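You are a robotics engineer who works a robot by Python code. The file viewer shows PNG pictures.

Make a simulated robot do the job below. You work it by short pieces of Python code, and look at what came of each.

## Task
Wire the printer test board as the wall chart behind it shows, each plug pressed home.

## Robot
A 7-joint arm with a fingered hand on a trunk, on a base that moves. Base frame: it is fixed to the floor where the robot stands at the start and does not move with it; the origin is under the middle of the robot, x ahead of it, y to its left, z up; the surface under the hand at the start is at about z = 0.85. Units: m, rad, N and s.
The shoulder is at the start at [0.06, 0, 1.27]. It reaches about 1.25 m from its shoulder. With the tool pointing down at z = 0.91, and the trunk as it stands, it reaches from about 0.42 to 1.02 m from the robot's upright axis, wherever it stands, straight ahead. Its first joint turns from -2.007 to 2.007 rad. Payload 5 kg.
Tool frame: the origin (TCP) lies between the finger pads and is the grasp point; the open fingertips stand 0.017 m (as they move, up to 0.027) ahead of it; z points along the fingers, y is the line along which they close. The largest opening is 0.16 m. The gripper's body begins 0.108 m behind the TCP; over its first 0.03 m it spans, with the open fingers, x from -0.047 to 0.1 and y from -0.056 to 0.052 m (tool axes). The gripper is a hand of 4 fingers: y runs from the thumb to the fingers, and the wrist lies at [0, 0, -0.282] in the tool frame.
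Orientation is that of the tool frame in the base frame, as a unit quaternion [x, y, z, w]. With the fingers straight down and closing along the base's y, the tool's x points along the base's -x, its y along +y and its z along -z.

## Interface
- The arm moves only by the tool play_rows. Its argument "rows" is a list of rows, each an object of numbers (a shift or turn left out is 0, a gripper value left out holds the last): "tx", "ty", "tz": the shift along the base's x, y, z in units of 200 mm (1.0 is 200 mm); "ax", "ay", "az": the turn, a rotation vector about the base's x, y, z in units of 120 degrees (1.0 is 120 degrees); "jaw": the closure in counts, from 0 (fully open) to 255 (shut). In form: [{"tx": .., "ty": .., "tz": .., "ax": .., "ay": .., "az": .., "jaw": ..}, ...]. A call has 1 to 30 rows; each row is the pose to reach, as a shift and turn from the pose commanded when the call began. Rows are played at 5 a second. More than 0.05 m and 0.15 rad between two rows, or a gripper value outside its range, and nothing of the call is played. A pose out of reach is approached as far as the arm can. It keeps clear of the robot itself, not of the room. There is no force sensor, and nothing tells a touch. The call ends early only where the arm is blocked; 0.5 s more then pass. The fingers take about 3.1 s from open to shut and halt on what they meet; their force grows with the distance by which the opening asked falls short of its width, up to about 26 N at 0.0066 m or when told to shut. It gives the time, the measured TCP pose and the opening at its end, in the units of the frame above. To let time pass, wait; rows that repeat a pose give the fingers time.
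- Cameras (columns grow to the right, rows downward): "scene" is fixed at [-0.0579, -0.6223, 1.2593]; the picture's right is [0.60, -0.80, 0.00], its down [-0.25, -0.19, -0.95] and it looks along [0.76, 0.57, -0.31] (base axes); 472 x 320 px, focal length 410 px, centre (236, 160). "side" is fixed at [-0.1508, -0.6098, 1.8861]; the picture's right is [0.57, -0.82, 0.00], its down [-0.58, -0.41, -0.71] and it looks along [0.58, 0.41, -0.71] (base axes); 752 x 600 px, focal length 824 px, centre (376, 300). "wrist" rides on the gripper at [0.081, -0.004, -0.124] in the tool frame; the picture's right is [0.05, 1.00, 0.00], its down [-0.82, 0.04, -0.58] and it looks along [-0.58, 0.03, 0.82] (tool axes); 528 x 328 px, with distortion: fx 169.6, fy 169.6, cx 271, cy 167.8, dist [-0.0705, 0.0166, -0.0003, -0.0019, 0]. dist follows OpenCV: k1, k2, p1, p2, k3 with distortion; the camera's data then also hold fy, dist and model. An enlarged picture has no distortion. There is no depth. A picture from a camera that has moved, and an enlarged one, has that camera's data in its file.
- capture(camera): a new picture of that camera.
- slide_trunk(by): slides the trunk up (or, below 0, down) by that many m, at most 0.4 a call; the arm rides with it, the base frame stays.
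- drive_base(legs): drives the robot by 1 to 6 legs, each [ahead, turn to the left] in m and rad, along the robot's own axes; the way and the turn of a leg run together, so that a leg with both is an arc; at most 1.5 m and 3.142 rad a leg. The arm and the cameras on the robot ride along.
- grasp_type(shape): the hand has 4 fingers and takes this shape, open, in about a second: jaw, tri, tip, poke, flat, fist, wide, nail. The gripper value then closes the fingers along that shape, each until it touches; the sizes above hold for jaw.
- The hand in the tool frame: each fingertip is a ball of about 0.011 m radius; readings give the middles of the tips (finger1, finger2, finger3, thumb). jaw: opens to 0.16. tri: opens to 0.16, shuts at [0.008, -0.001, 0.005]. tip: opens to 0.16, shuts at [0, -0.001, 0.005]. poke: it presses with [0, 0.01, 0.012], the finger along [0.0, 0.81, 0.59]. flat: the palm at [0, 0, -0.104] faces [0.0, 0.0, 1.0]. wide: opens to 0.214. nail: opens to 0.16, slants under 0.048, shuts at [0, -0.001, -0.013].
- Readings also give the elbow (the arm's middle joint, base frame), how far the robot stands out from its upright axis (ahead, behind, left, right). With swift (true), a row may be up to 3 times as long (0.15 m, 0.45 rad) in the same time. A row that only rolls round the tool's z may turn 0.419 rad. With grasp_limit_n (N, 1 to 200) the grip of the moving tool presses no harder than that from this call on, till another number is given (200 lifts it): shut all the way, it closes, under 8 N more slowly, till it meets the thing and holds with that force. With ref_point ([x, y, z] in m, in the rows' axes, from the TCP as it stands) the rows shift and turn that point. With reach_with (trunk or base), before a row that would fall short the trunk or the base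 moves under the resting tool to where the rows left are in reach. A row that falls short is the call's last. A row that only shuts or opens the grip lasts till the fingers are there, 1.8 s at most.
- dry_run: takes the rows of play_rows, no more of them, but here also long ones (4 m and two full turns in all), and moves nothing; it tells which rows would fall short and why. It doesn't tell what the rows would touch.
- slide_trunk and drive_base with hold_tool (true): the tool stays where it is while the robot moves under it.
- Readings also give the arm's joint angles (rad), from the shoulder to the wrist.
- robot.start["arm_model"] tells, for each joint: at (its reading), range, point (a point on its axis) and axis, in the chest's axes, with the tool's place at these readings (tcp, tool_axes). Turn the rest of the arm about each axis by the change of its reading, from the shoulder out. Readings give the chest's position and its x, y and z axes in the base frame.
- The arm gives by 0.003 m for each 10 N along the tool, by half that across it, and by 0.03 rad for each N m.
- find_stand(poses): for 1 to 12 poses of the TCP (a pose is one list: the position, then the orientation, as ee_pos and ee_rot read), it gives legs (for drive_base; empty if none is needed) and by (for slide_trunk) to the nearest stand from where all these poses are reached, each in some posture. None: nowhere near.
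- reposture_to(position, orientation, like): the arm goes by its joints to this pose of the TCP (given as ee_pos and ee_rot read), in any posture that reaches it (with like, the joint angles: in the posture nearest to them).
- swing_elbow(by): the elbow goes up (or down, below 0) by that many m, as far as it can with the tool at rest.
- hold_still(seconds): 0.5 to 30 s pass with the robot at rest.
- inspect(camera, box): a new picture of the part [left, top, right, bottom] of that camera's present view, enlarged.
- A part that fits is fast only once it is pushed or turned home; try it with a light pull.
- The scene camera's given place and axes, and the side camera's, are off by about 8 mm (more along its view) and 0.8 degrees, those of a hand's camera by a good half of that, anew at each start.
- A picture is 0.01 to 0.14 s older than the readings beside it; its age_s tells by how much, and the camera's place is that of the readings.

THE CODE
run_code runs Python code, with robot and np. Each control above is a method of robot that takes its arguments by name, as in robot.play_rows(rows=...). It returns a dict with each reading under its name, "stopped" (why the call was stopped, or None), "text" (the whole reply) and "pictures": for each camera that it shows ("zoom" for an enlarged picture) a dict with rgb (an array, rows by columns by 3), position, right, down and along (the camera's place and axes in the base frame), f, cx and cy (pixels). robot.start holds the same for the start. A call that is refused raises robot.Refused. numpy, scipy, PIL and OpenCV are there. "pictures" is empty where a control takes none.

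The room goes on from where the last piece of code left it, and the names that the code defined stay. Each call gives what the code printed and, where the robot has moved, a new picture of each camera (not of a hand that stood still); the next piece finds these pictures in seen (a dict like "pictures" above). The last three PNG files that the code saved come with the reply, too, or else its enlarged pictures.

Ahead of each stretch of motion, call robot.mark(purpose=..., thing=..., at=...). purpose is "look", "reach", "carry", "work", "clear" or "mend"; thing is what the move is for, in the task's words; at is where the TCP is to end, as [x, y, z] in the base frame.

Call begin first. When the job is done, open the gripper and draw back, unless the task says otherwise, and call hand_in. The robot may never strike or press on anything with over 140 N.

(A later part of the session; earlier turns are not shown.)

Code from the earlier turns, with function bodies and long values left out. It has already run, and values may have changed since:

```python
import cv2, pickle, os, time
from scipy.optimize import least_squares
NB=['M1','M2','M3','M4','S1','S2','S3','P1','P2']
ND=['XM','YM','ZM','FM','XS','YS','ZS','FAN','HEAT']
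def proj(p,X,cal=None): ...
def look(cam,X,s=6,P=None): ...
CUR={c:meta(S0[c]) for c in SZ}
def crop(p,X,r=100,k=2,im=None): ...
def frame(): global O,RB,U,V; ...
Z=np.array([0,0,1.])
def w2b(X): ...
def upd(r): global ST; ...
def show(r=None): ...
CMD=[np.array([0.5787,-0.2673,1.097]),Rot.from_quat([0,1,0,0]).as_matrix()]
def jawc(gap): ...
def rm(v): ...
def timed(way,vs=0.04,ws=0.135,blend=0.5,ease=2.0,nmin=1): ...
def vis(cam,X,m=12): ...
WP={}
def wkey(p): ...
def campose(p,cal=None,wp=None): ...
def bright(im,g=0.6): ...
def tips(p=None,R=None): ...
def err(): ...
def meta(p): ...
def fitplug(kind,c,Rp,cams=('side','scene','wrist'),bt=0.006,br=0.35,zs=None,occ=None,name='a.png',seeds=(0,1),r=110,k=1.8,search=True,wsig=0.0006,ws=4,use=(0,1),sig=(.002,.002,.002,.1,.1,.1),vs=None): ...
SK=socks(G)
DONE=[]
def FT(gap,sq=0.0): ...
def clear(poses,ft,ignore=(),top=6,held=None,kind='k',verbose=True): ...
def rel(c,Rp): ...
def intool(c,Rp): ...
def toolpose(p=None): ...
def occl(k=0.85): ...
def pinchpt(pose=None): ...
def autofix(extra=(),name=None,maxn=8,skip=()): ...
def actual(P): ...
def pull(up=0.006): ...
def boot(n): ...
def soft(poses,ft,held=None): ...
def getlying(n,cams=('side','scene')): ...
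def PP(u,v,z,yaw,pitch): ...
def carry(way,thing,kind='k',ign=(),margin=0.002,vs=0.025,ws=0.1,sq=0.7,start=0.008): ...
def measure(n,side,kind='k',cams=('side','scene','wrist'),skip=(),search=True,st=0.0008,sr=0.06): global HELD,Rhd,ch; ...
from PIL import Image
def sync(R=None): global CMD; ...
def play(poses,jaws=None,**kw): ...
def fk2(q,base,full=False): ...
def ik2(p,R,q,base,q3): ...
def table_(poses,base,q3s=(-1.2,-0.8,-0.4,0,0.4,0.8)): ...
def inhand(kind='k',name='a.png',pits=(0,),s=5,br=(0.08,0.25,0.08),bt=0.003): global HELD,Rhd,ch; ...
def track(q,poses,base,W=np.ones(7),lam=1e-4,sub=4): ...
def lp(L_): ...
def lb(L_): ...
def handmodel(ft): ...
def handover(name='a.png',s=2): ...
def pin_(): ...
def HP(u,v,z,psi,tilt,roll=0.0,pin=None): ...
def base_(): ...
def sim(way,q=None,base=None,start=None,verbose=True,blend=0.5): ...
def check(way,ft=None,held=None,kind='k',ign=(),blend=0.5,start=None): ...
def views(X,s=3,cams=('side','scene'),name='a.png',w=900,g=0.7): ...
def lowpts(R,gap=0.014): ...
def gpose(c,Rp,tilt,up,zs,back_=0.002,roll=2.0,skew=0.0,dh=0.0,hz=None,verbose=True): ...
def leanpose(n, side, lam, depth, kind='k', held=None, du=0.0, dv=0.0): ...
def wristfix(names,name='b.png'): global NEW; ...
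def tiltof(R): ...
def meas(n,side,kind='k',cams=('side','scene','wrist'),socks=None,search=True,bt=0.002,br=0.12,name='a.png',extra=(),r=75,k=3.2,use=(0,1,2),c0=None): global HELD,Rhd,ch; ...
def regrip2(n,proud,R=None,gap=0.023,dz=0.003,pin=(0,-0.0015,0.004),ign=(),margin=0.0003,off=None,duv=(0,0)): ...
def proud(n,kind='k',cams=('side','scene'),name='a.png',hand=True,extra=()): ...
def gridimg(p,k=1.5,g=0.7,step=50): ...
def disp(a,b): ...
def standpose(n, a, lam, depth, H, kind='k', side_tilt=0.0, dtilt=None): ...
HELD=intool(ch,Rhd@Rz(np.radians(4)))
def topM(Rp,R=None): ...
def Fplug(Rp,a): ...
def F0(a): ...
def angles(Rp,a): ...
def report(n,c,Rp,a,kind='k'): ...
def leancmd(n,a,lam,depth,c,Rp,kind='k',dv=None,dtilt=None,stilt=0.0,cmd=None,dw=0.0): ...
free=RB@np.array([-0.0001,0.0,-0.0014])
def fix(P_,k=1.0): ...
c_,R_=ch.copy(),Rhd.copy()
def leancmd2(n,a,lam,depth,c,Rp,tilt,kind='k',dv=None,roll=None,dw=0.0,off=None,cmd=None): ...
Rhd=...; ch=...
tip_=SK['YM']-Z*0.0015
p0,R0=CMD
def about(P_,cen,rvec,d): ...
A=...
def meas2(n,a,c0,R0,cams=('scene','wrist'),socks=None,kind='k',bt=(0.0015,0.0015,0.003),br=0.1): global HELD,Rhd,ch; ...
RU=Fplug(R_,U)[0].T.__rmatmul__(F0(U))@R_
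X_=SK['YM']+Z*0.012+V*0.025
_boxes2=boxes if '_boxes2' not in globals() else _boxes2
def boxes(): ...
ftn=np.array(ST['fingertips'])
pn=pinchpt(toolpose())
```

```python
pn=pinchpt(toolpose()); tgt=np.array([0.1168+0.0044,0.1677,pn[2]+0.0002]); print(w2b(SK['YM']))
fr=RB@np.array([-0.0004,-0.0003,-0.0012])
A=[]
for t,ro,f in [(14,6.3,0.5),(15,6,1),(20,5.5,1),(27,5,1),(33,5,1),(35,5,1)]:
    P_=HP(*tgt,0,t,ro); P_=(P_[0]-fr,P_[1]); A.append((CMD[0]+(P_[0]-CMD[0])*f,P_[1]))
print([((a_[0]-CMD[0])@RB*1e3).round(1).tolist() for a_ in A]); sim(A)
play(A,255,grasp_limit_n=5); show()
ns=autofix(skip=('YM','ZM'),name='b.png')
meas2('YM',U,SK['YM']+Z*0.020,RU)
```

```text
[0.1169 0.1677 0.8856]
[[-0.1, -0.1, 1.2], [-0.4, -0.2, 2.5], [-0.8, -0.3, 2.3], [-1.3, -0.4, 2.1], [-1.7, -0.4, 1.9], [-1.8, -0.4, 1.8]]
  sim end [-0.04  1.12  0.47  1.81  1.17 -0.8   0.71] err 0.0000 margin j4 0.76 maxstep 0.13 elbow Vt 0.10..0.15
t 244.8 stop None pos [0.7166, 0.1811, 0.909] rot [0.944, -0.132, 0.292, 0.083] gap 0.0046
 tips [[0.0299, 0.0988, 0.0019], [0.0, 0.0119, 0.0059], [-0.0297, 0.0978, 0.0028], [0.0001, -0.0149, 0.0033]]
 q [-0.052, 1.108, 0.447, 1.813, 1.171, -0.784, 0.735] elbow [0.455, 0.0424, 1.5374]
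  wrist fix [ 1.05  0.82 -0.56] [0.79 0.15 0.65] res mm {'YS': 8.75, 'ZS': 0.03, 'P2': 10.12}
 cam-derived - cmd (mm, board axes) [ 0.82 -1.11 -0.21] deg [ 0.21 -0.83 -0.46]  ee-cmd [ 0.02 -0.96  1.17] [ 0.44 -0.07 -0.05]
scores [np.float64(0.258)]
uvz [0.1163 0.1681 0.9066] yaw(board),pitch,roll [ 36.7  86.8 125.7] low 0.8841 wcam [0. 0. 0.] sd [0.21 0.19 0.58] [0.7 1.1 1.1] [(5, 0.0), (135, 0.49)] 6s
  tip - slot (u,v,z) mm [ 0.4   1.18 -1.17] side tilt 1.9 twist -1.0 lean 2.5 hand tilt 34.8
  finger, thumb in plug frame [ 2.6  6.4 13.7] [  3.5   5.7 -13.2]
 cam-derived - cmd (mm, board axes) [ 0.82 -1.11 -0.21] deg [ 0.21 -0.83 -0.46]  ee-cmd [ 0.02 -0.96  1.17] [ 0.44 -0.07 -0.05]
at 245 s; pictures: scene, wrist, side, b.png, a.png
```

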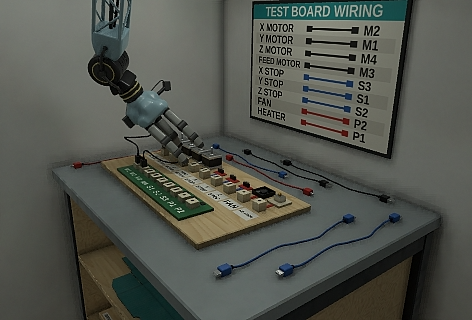

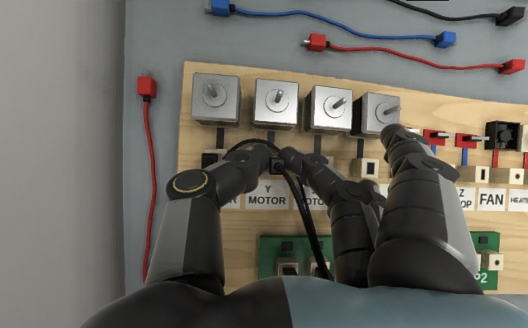

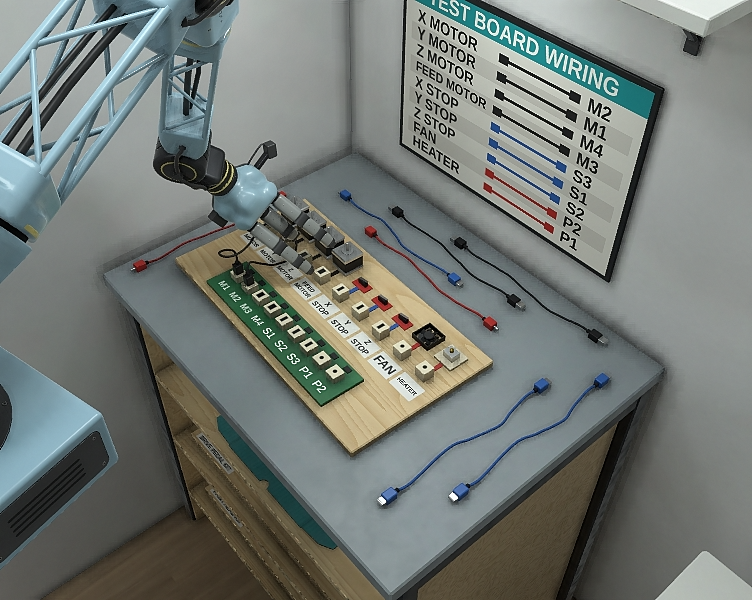

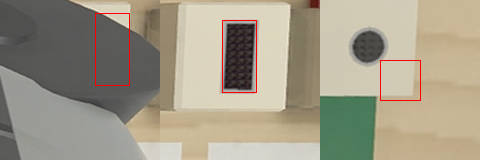

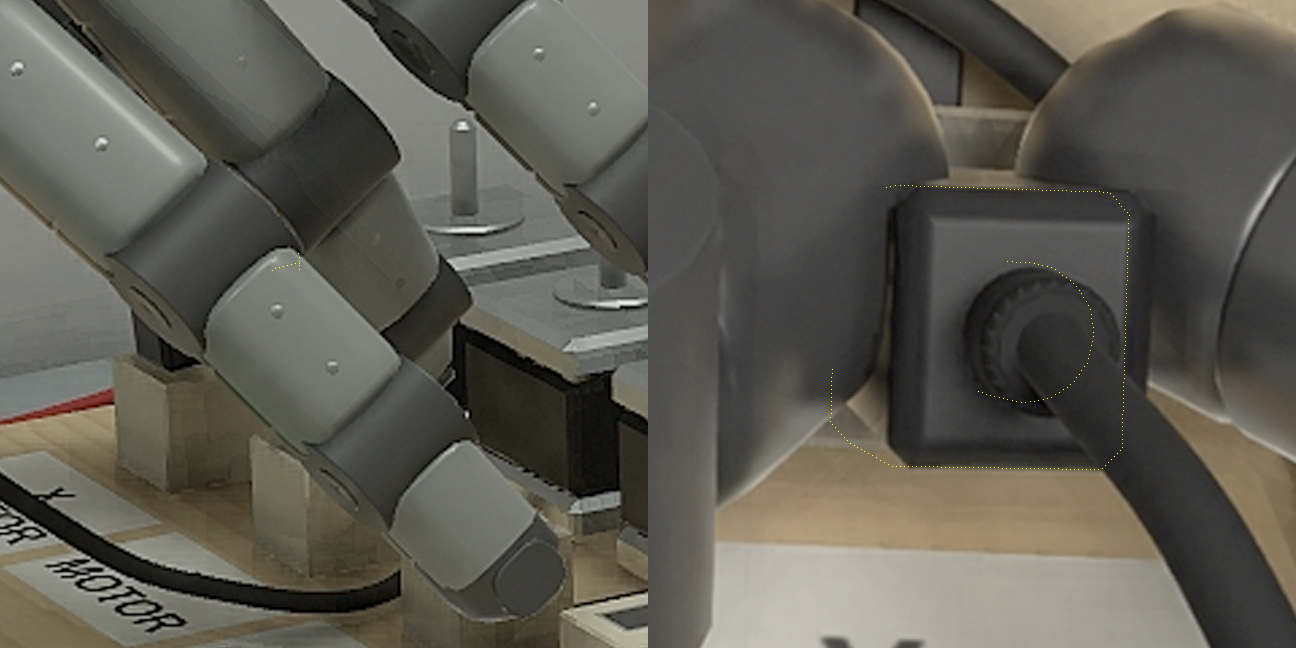

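```python
from scipy.optimize import minimize
def sockobs(n):
    o,_=campose(dict(CUR['wrist'],cam='wrist')); d=np.linalg.norm(SK[n]-o)
    p=look('wrist',SK[n],float(np.clip(d*35,2,6))); xs=np.arange(0.014,-0.014,-0.0002)-0.0001; N=len(xs)
    X=(SK[n]+xs[:,None,None]*U+xs[None,:,None]*V).reshape(-1,3); uv=(proj(p,X)-0.5).reshape(N,N,2).astype(np.float32)
    rgb=cv2.remap(p['rgb'],uv[...,0],uv[...,1],cv2.INTER_CUBIC); a=rgb.astype(np.float32); f=cv2.GaussianBlur((a[...,0]+a[...,1])/2-a[...,2],(0,0),1.0)
    hw,hl=(5.2,7.2) if n[0]=='M' or n[-1]=='M' else ((3.45,7.2) if 'S' in n else (4.0,4.0)); yy,xx=np.mgrid[:N,:N]
    def sdf(cx,cy):
        dx,dy=np.abs(xx+0.5-cx)*0.2,np.abs(yy+0.5-cy)*0.2; return (np.hypot(dx,dy)-hw if hw==hl else np.maximum(dx-hw,dy-hl))
    def sc(w): sd=sdf(*w); t=np.exp(-0.5*(sd/0.9)**2)*sd; return -((t-t.mean())*f).sum()
    c0=min(((cx,cy) for cx in np.arange(N/2-15,N/2+16,3) for cy in np.arange(N/2-15,N/2+16,3)),key=sc)
    w=minimize(sc,c0,method='Nelder-Mead',options=dict(xatol=0.05,fatol=1e-2,initial_simplex=np.array([c0,np.add(c0,[2,0]),np.add(c0,[0,2])]))).x
    sd=sdf(*w); ring=(sd>0.5)&(sd<2.0); inn=(sd<-0.4)&(sd>-1.5); lum=a.mean(2); mid=(np.median(f[ring])+np.median(f[inn]))/2
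    good=np.median(f[ring])-np.median(f[inn])>5 and (f[ring]>mid).mean()>0.97 and (lum[ring]>0.6*np.median(lum[ring])).mean()>0.98 and np.abs(w-N/2).max()<20
    Xm=SK[n]+U*(N/2-w[1])*0.0002+V*(N/2-w[0])*0.0002
    im=bright(rgb,0.7); cv2.rectangle(im,(int(w[0]-hw*5),int(w[1]-hl*5)),(int(w[0]+hw*5),int(w[1]+hl*5)),(0,255,0) if good else (255,0,0),1)
    return good,(n,meta(p),proj(p,Xm)[0]),im
def wristfix(names=None,name=None,skip=(),maxn=9):
    key=wkey(CUR['wrist']); WP[key]=np.zeros(6); sg=np.array([.001]*3+[.003]*3); o=CUR['wrist']['position']
    if names is None: names=sorted([n for n in NB+ND if n not in DONE and n not in skip and vis('wrist',SK[n],10) and (o-SK[n])[2]/np.linalg.norm(o-SK[n])>0.25],key=lambda n:np.linalg.norm(SK[n]-o))[:maxn]
    R_=[sockobs(n) for n in names]; L=[r[1] for r in R_ if r[0]]
    if name and R_: Image.fromarray(np.hstack([r[2] for r in R_])).save(name)
    while L:
        def f(u):
            WP[key]=u*sg; e=np.concatenate([(proj(p,SK[n])[0]-uv)/p['f']*np.linalg.norm(SK[n]-p['position'])/(0.00008*max(1,np.linalg.norm(SK[n]-o)/0.15)) for n,p,uv in L]); return np.r_[e,u]
        s=least_squares(f,np.zeros(6),loss='soft_l1',f_scale=2); r=np.hypot(*(f(s.x)[:-6]*0.08).reshape(-1,2).T)
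        if r.max()<0.25 or len(L)<=2: break
        L.pop(int(r.argmax()))
    if not L: print('  no socket for wrist fix'); return []
    print('  wrist fix',(WP[key][:3]*1e3).round(2),np.degrees(WP[key][3:]).round(2),dict(zip([l[0] for l in L],r.round(2).tolist()))); return L
def autofix(extra=(),name=None,maxn=9,skip=()): L=wristfix(None,name,skip,maxn); return [l[0] for l in L]
autofix(skip=('YM',),name='b.png',maxn=14); err()
meas2('YM',U,SK['YM']+Z*0.020,RU,cams=('wrist',))
```

```text
wrist fix [ 1.47  0.89 -0.48] [-0.07  0.1   0.01] {'FM': 0.02, 'ZS': 0.0}
 cam-derived - cmd (mm, board axes) [-1.47 -1.44 -0.32] deg [0.23 0.1  0.08]  ee-cmd [ 0.02 -0.96  1.17] [ 0.44 -0.07 -0.05]
scores [np.float64(0.35)]
uvz [0.1155 0.1668 0.9025] yaw(board),pitch,roll [ 3.9 86.5 91.9] low 0.8800 wcam [ 0. -0. -0.] sd [0.3  0.22 0.73] [1.  1.6 1.6] [(129, 0.41)] 5s
  tip - slot (u,v,z) mm [ 0.04 -0.79 -5.23] side tilt 0.1 twist -2.0 lean 3.5 hand tilt 34.8
  finger, thumb in plug frame [-0.9  4.9 12.7] [ -0.8   4.4 -14.2]
 cam-derived - cmd (mm, board axes) [-1.47 -1.44 -0.32] deg [0.23 0.1  0.08]  ee-cmd [ 0.02 -0.96  1.17] [ 0.44 -0.07 -0.05]
at 245 s; pictures: b.png, a.png
```

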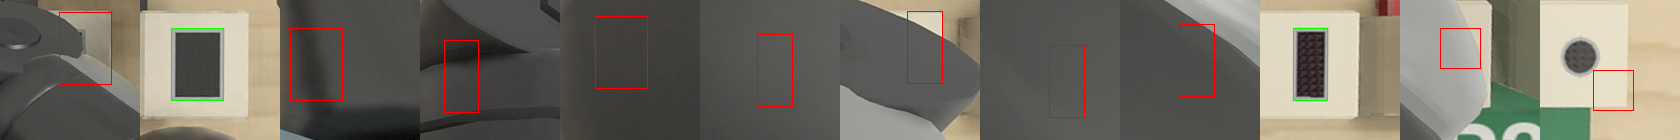

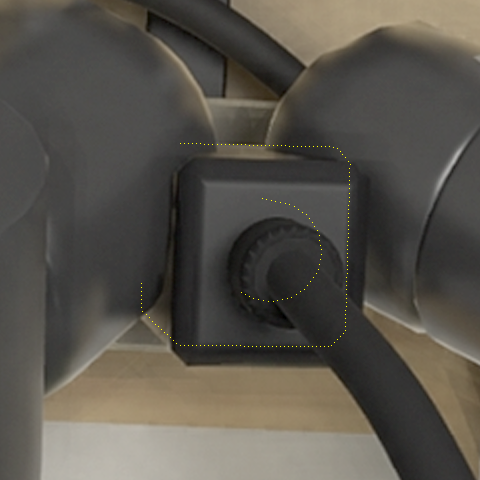

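```python
X_=SK['YM']+Z*0.028
Ww=look('wrist',X_,6); Qw=crop(Ww,X_,100,4); Qs=crop(look('side',SK['YM']+Z*0.01,6),SK['YM']+Z*0.01,100,4)
Image.fromarray(np.hstack([bright(Qw['rgb'],0.5),bright(Qs['rgb'],0.55)])).save('a.png')
print(w2b(campose(Ww)[0]),Qw['f'])
for dz in (0.028,0.030):
    print(dz,proj(Qw,[SK['YM']+Z*dz+U*a_*0.0073+V*b_*0.0067 for a_ in(1,-1) for b_ in(1,-1)]).round(0).tolist())
print(proj(Qw,[SK['YM']+U*a_*0.011+V*b_*0.011 for a_ in(1,-1) for b_ in(1,-1)]).round(0).tolist())
```

```text
[0.1126 0.188  1.0566] 4040.4
0.028 [[224.0, 185.0], [595.0, 207.0], [203.0, 595.0], [574.0, 613.0]]
0.03 [[229.0, 181.0], [605.0, 203.0], [209.0, 597.0], [585.0, 615.0]]
[[62.0, 141.0], [574.0, 172.0], [36.0, 661.0], [548.0, 684.0]]
at 245 s; pictures: a.png
```

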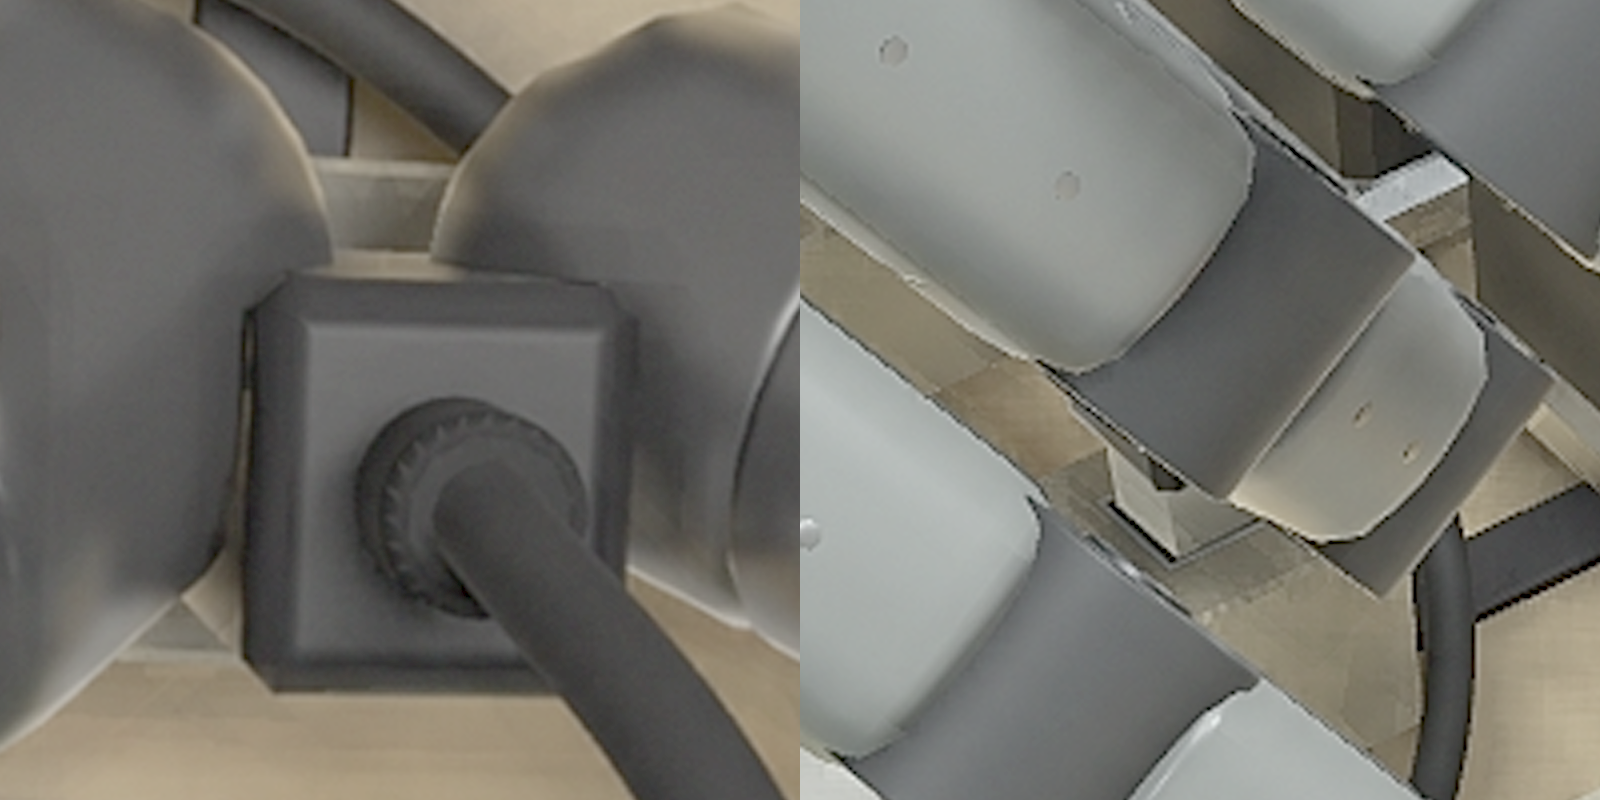

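```python
p0,R0=CMD; d=U*0.0021+V*0.0013
play([(p0+d*0.6,R0),(p0+d,R0),(p0+d,R0)]); show(); autofix(skip=('YM',),maxn=12); err()
def toplook(n,dz=0.028,name='a.png',kind='k'):
    X_=SK[n]+Z*dz; Qw=crop(look('wrist',X_,6),X_,100,4); Qs=crop(look('side',SK[n]+Z*0.01,6),SK[n]+Z*0.01,100,4); ims=[]
    for Q in (Qw,Qs):
        im=bright(Q['rgb'],0.5).copy()
        for h,col in ((dz,(255,255,0)),(dz-0.0187,(0,255,255))):
            pts=proj(Q,[SK[n]+Z*h+U*a_*0.0073+V*b_*0.0067 for a_,b_ in((1,1),(1,-1),(-1,-1),(-1,1))])
            for q in pts: cv2.drawMarker(im,(int(q[0]),int(q[1])),col,cv2.MARKER_CROSS,14,1)
        ims.append(im)
    Image.fromarray(np.hstack(ims)).save(name)
toplook('YM',0.0285)
```

```text
t 245.6 stop None pos [0.7183, 0.1824, 0.9083] rot [0.944, -0.132, 0.292, 0.084] gap 0.0045
 tips [[0.0299, 0.0988, 0.0019], [0.0, 0.0119, 0.0059], [-0.0297, 0.0978, 0.0028], [0.0001, -0.0149, 0.0033]]
 q [-0.054, 1.11, 0.445, 1.808, 1.173, -0.785, 0.731] elbow [0.4549, 0.0444, 1.5366]
  wrist fix [-0.32  0.91 -0.58] [-0.01  0.17 -0.02] {'FM': 0.02, 'ZS': 0.02, 'P2': 0.01}
 cam-derived - cmd (mm, board axes) [-1.67 -1.8  -0.22] deg [ 0.27 -0.04  0.01]  ee-cmd [-0.85 -0.52  0.47] [ 0.33 -0.09 -0.08]
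at 246 s; pictures: scene, wrist, side, a.png
```

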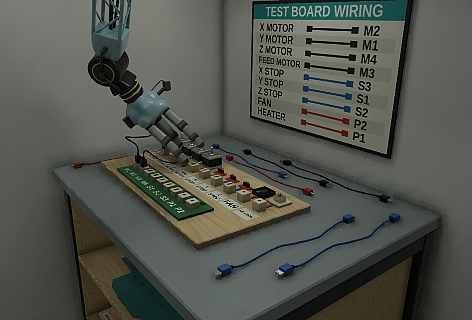

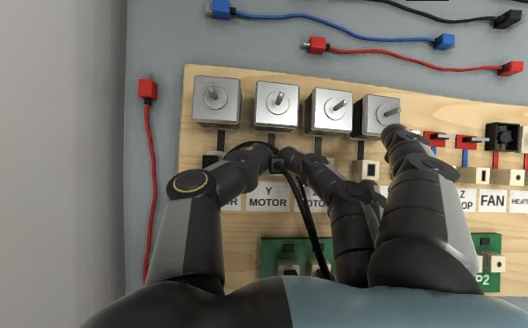

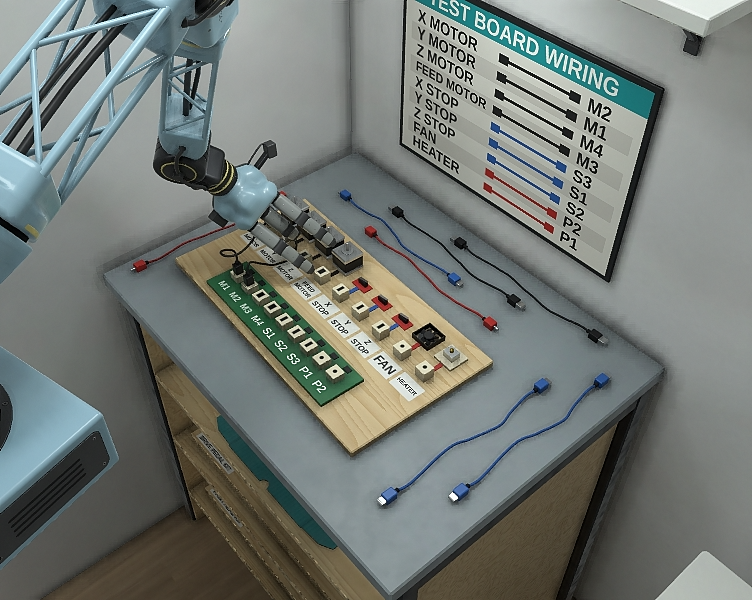

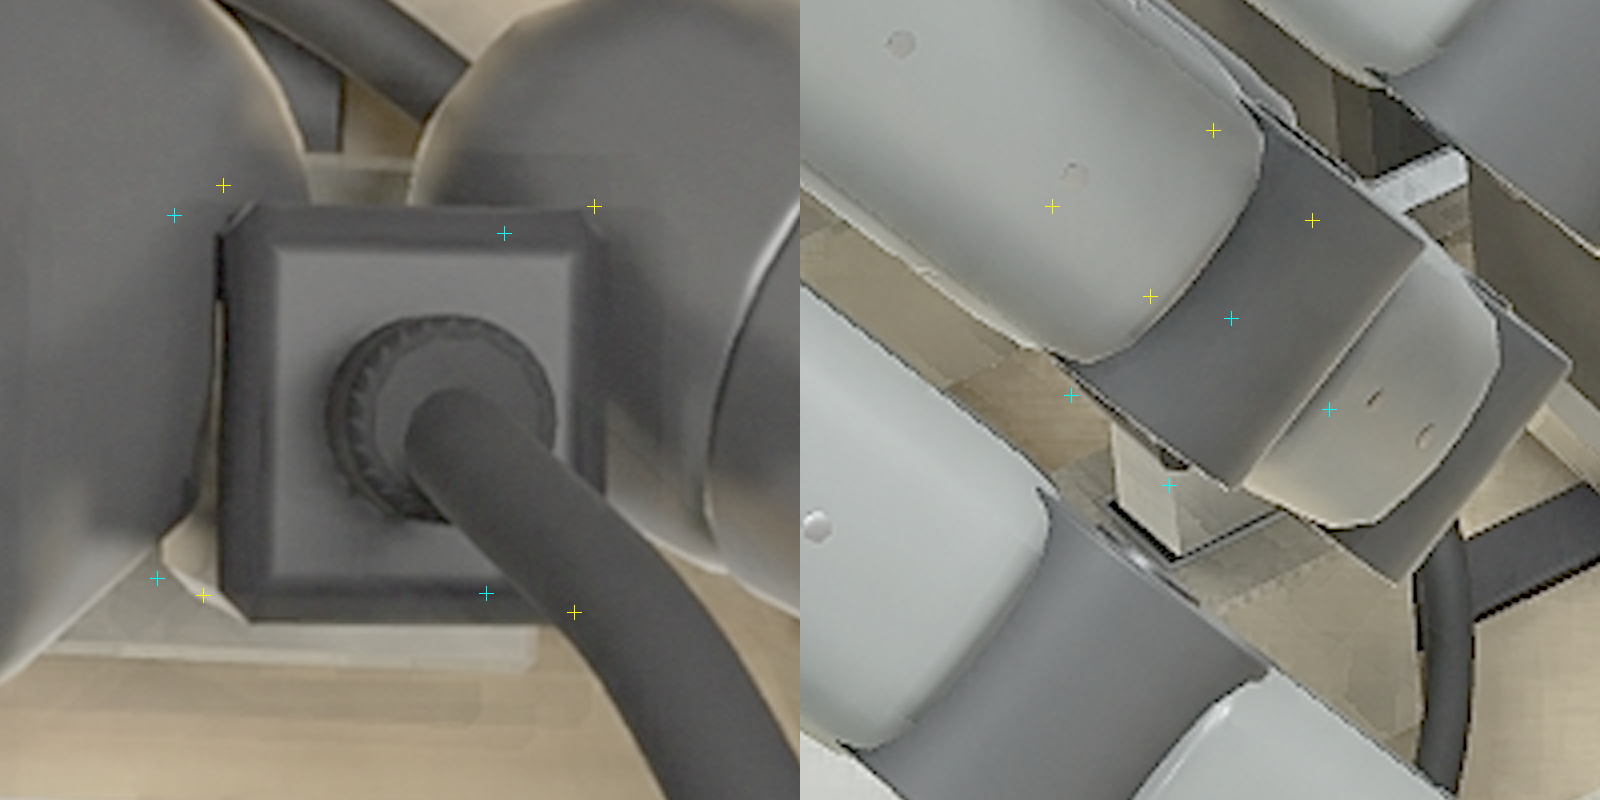

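```python
p0,R0=CMD; d=U*0.0004+V*0.0004
play([(p0+d,R0),(p0+d,R0),(p0+d-Z*0.0015,R0),(p0+d-Z*0.0032,R0),(p0+d-Z*0.0045,R0)],255,grasp_limit_n=16); show(); autofix(skip=('YM',),maxn=12); err()
toplook('YM',0.0255)
```

```text
t 246.9 stop None pos [0.7201, 0.1815, 0.9061] rot [0.944, -0.131, 0.292, 0.084] gap 0.005
 tips [[0.0298, 0.0954, 0.0044], [0.0002, 0.011, 0.0066], [-0.03, 0.0952, 0.0045], [0.0005, -0.0134, 0.0031]]
 q [-0.054, 1.115, 0.443, 1.803, 1.168, -0.785, 0.735] elbow [0.4577, 0.0451, 1.5357]
  wrist fix [ 1.05  0.81 -0.62] [-0.07  0.13  0.04] {'FM': 0.01}
 cam-derived - cmd (mm, board axes) [-1.08 -2.64  0.79] deg [ 0.19 -0.15 -0.09]  ee-cmd [ 0.74 -1.24  2.77] [ 0.29 -0.09  0.02]
at 247 s; pictures: scene, wrist, side, a.png
```

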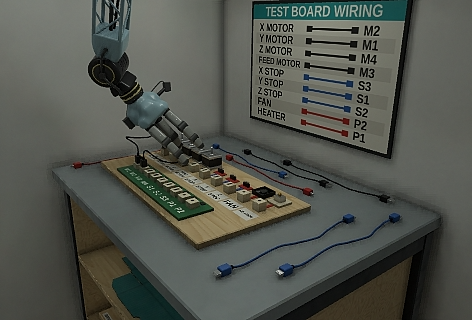

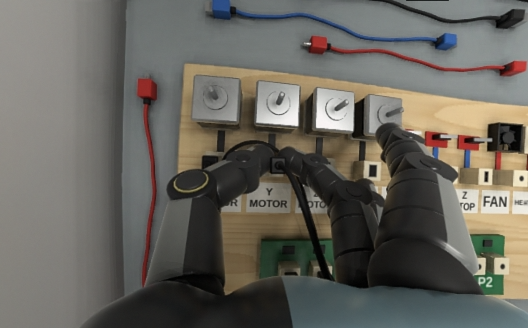

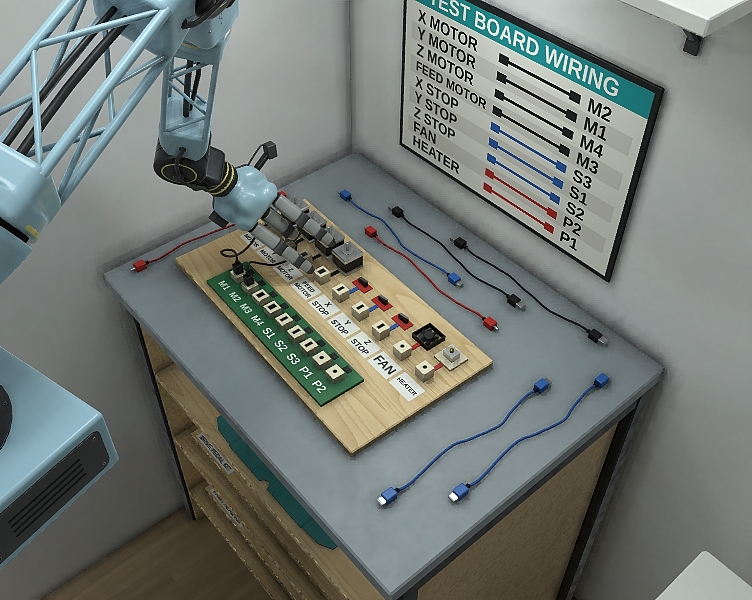

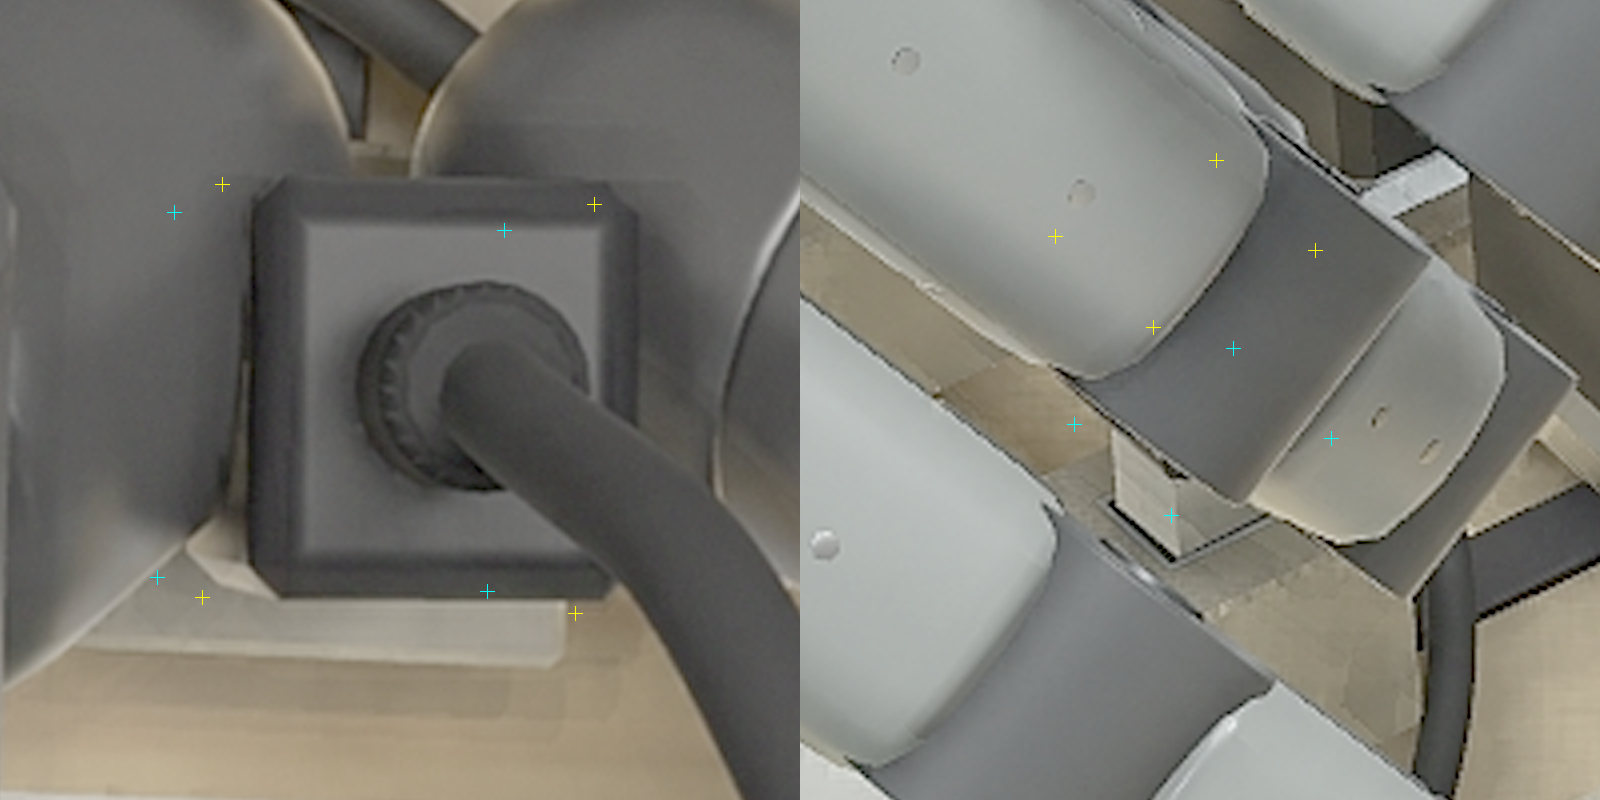

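```python
print([(w2b(t)*1e3).round(1).tolist() for t in tips()])
X_=SK['YM']+Z*0.02; Ww=look('wrist',X_,4); Qw=crop(Ww,X_,150,3); im=bright(Qw['rgb'],0.5).copy(); o,_=campose(Ww)
for t,r_ in ((tips()[1],0.0103),(tips()[3],0.0122)):
    q=proj(Qw,t)[0]; cv2.circle(im,(int(q[0]),int(q[1])),int(r_/np.linalg.norm(t-o)*Qw['f']),(255,255,0),1); cv2.drawMarker(im,(int(q[0]),int(q[1])),(255,255,0),cv2.MARKER_CROSS,14,1)
Qc=crop(look('scene',X_,6),X_,90,5)
Image.fromarray(np.hstack([im,bright(Qc['rgb'],0.5)])).save('a.png')
```

```text
[[147.0, 73.1, 925.6], [124.3, 155.6, 899.8], [98.2, 70.5, 891.2], [122.5, 180.2, 900.8]]
at 247 s; pictures: a.png
```

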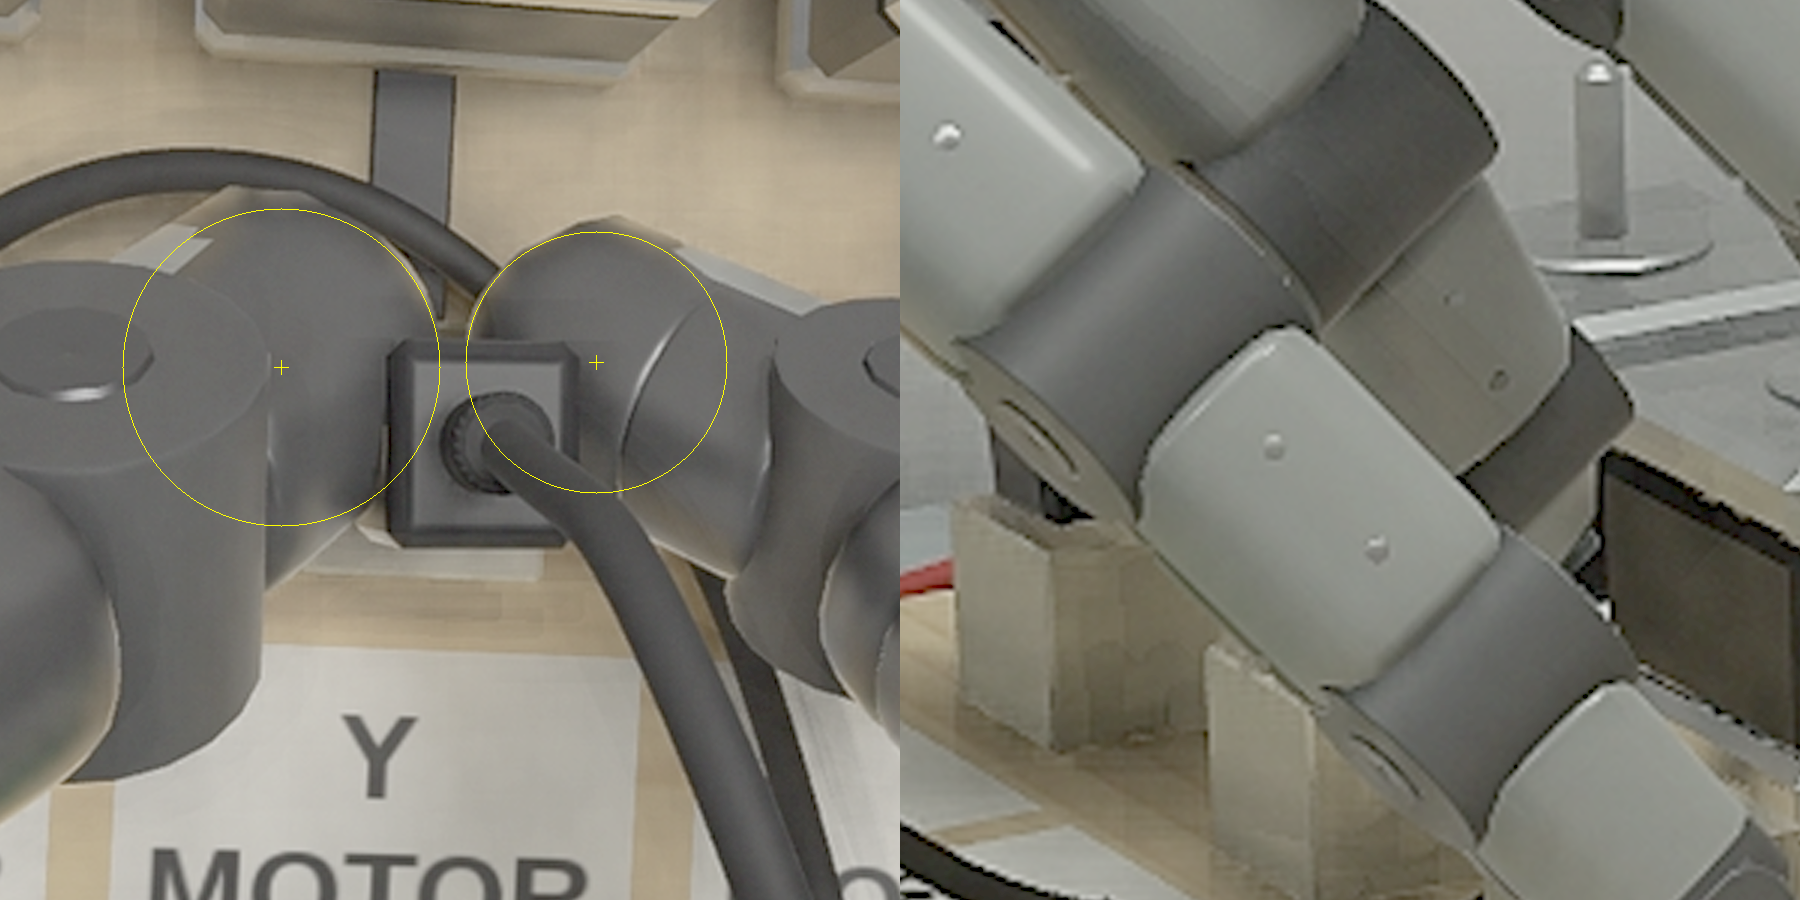

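```python
p0,R0=CMD; fr=RB@np.array([-0.0012,-0.0015,-0.0005])
Rg=HP(0,0,0,0,33,4)[1]; g=(SK['YM']+Z*(0.0087+0.0145)-Rg@np.array([0,-0.001,0.0048]),Rg); gc=(g[0]-fr,Rg)
u1=(p0+Z*0.002,R0); ps=[u1,u1,(u1[0]+Z*0.0008,R0)]+timed([(u1[0]+Z*0.0008,R0),gc],0.005,0.1,ease=1)
clear([(p+fr,R_) for p,R_ in ps[3:]],FT(0.021)); clear([g,(g[0]-Z*0.0087,Rg)],FT(0.009,1))
play(ps,jawc(0.021),grasp_limit_n=16); show(); autofix(skip=('YM',),maxn=12); err()
toplook('YM',0.0274)
```

```text
clearance mm: thumbDIP/stubXM 0.5@0, thumbmid/stubXM 1.0@0, thumb/stubXM 4.2@0, thumbDIP/plugXM 5.0@0, thumbmid/plugXM 5.4@0, thumb/plugXM 5.9@0 of 3
  clearance mm: thumb/sockYM 2.6@1, fingernail/sockYM 4.2@1, finger/sockYM 5.1@1, idle/sockFM 5.1@1, thumbDIP/stubXM 6.2@1, thumbmid/stubXM 6.7@1 of 2
t 248.6 stop None pos [0.7147, 0.1811, 0.9131] rot [0.949, -0.135, 0.275, 0.078] gap 0.0221
 tips [[0.0302, 0.1244, -0.0146], [-0.0001, 0.0208, 0.0073], [-0.03, 0.1248, -0.015], [0.0001, -0.0261, 0.0049]]
 q [-0.038, 1.096, 0.456, 1.812, 1.218, -0.756, 0.693] elbow [0.4544, 0.0394, 1.5455]
  wrist fix [ 0.92  0.77 -0.45] [0.01 0.09 0.02] {'FM': 0.01, 'ZS': 0.01, 'P2': 0.01}
 cam-derived - cmd (mm, board axes) [ 0.07 -2.48 -2.14] deg [-0.19  0.05 -0.17]  ee-cmd [ 1.66 -2.02 -0.25] [-0.23  0.03 -0.14]
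at 249 s; pictures: scene, wrist, side, a.png
```

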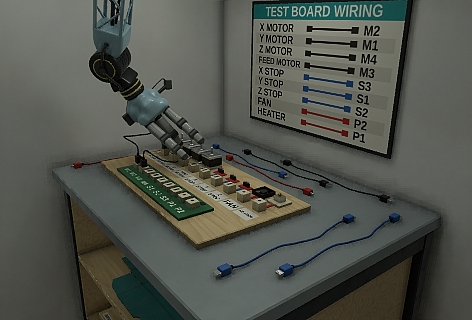

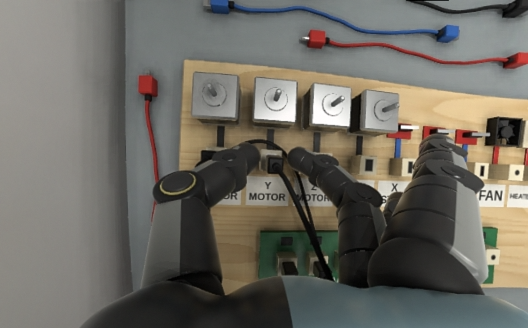

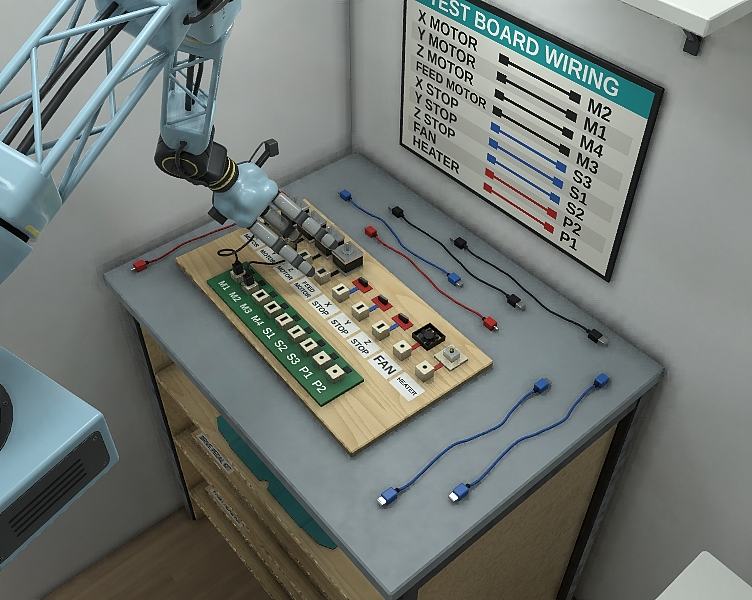

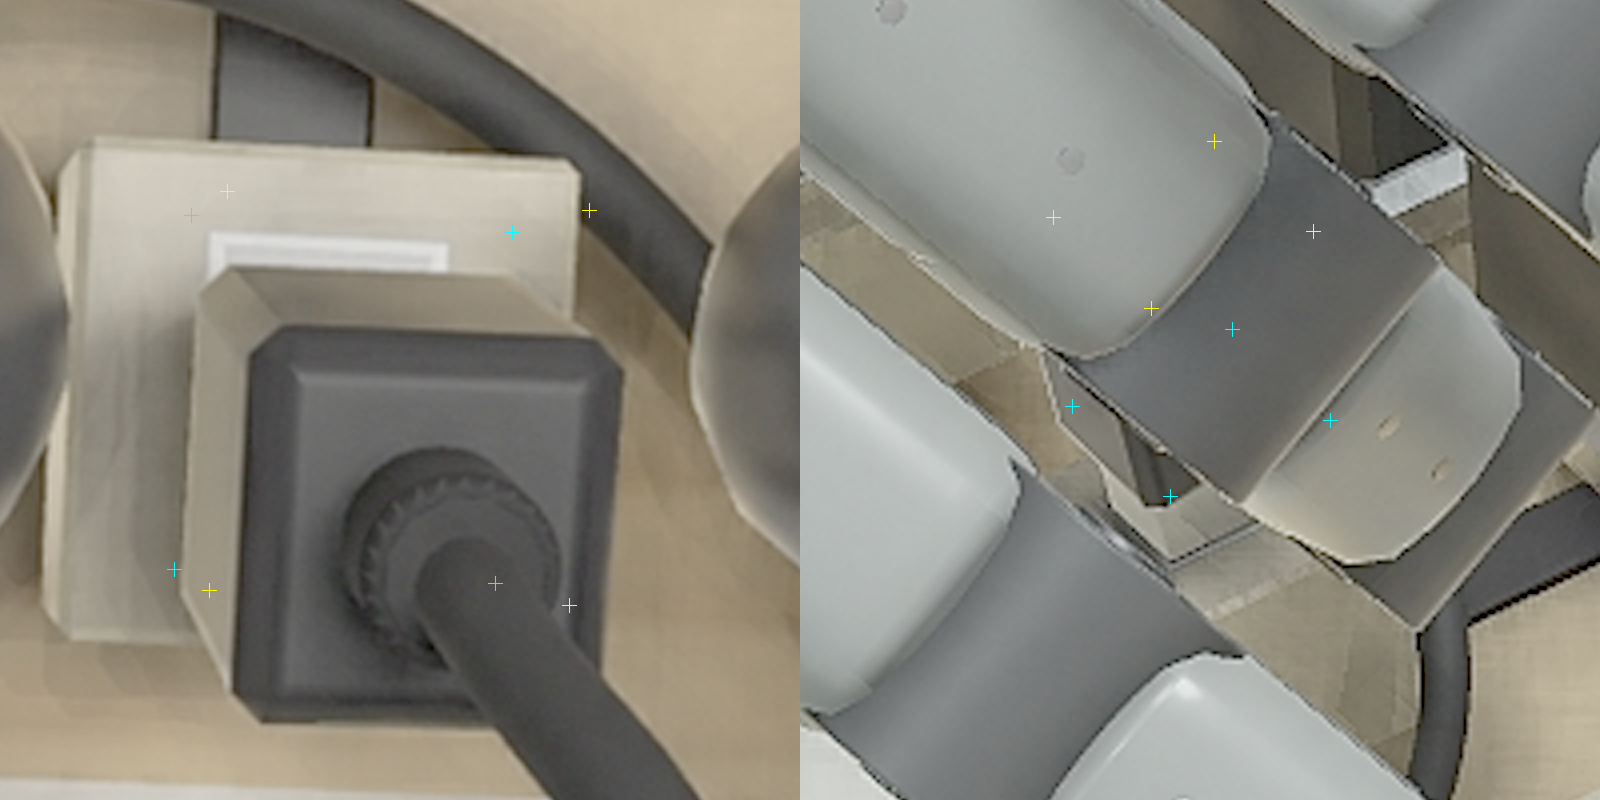

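```python
Rl=rm(-V*np.radians(8))@RU; print(Rl[:,0]@RB)
meas2('YM',U,SK['YM']-Z*0.004+U*0.0005-Rl[:,0]*0.0222,Rl,cams=('side','wrist'),bt=(0.0015,0.0015,0.002))
```

```text
[ 0.1392  0.     -0.9903]
scores [np.float64(0.537)]
uvz [0.1134 0.1659 0.905 ] yaw(board),pitch,roll [-23.2  79.6  66.9] low 0.8820 wcam [-0.   0.1  0. ] sd [0.1  0.11 0.33] [0.5 0.3 0.3] [(35, 0.34), (155, 0.63)] 11s
  tip - slot (u,v,z) mm [ 0.24 -3.32 -2.44] side tilt -4.0 twist 0.5 lean 9.5 hand tilt 32.9
  finger, thumb in plug frame [ 0.9  6.  21.2] [ -1.3   5.  -25.7]
 cam-derived - cmd (mm, board axes) [ 0.07 -2.48 -2.14] deg [-0.19  0.05 -0.17]  ee-cmd [ 1.66 -2.02 -0.25] [-0.23  0.03 -0.14]
at 249 s; pictures: a.png
```

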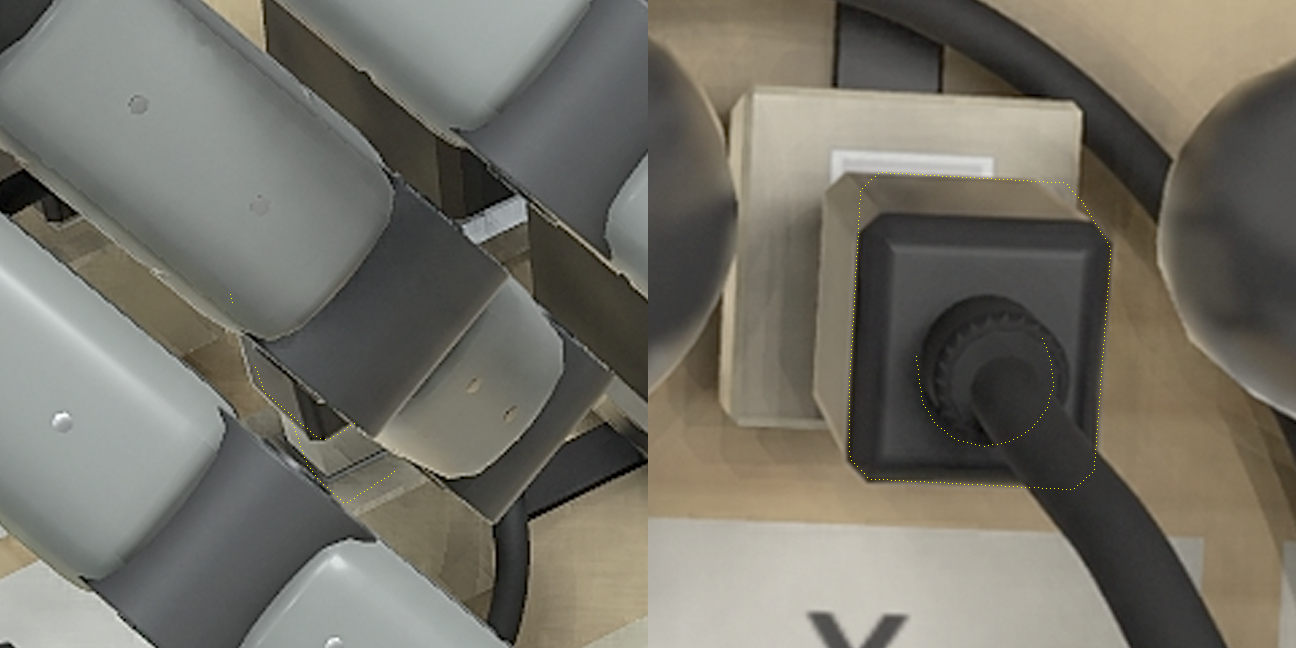

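```python
T_=tips(); pc=(T_[1]*12.2+T_[3]*10.3)/22.5; print(((T_[[1,3]]-SK['YM'])@RB*1e3).round(1))
tgt=SK['YM']+RB@np.array([-0.0038,-0.0006,0.0234]); d=tgt-pc; print((d@RB*1e3).round(1))
p0,R0=CMD; d[:]=d-V*(d@V)*0.5
play([(p0+d*0.6,R0),(p0+d,R0),(p0+d,R0)],[jawc(0.021),jawc(0.021),jawc(0.016)],grasp_limit_n=20)
p1=p0+d; e=U*0.0038+V*0.0008
play([(p1,R0),(p1+e*0.5,R0),(p1+e,R0)],255); show(); autofix(skip=('YM',),maxn=12); err()
print(((tips()[[1,3]]-SK['YM'])@RB*1e3).round(1)); toplook('YM',0.0274)
```

```text
[[  2.5 -22.9  21. ]
 [  1.5  24.   19.7]]
[-5.8  0.8  3. ]
t 251.0 stop None pos [0.7114, 0.1845, 0.9157] rot [0.949, -0.134, 0.275, 0.078] gap 0.0126
 tips [[0.0302, 0.0959, 0.0032], [0.001, 0.0132, 0.005], [-0.0295, 0.0967, 0.002], [0.0003, -0.0176, 0.0037]]
 q [-0.042, 1.089, 0.461, 1.819, 1.227, -0.761, 0.689] elbow [0.4542, 0.0348, 1.5482]
  wrist fix [ 0.06  0.38 -0.44] [0.02 0.07 0.06] {'FM': 0.01, 'ZS': 0.01, 'P2': 0.01}
 cam-derived - cmd (mm, board axes) [-2.52 -1.03 -1.11] deg [-0.32  0.07 -0.07]  ee-cmd [-0.47 -0.96 -0.66] [-0.26  0.03 -0.03]
[[ -2.4 -12.5  27. ]
 [ -3.7  18.3  25.4]]
at 251 s; pictures: scene, wrist, side, a.png
```

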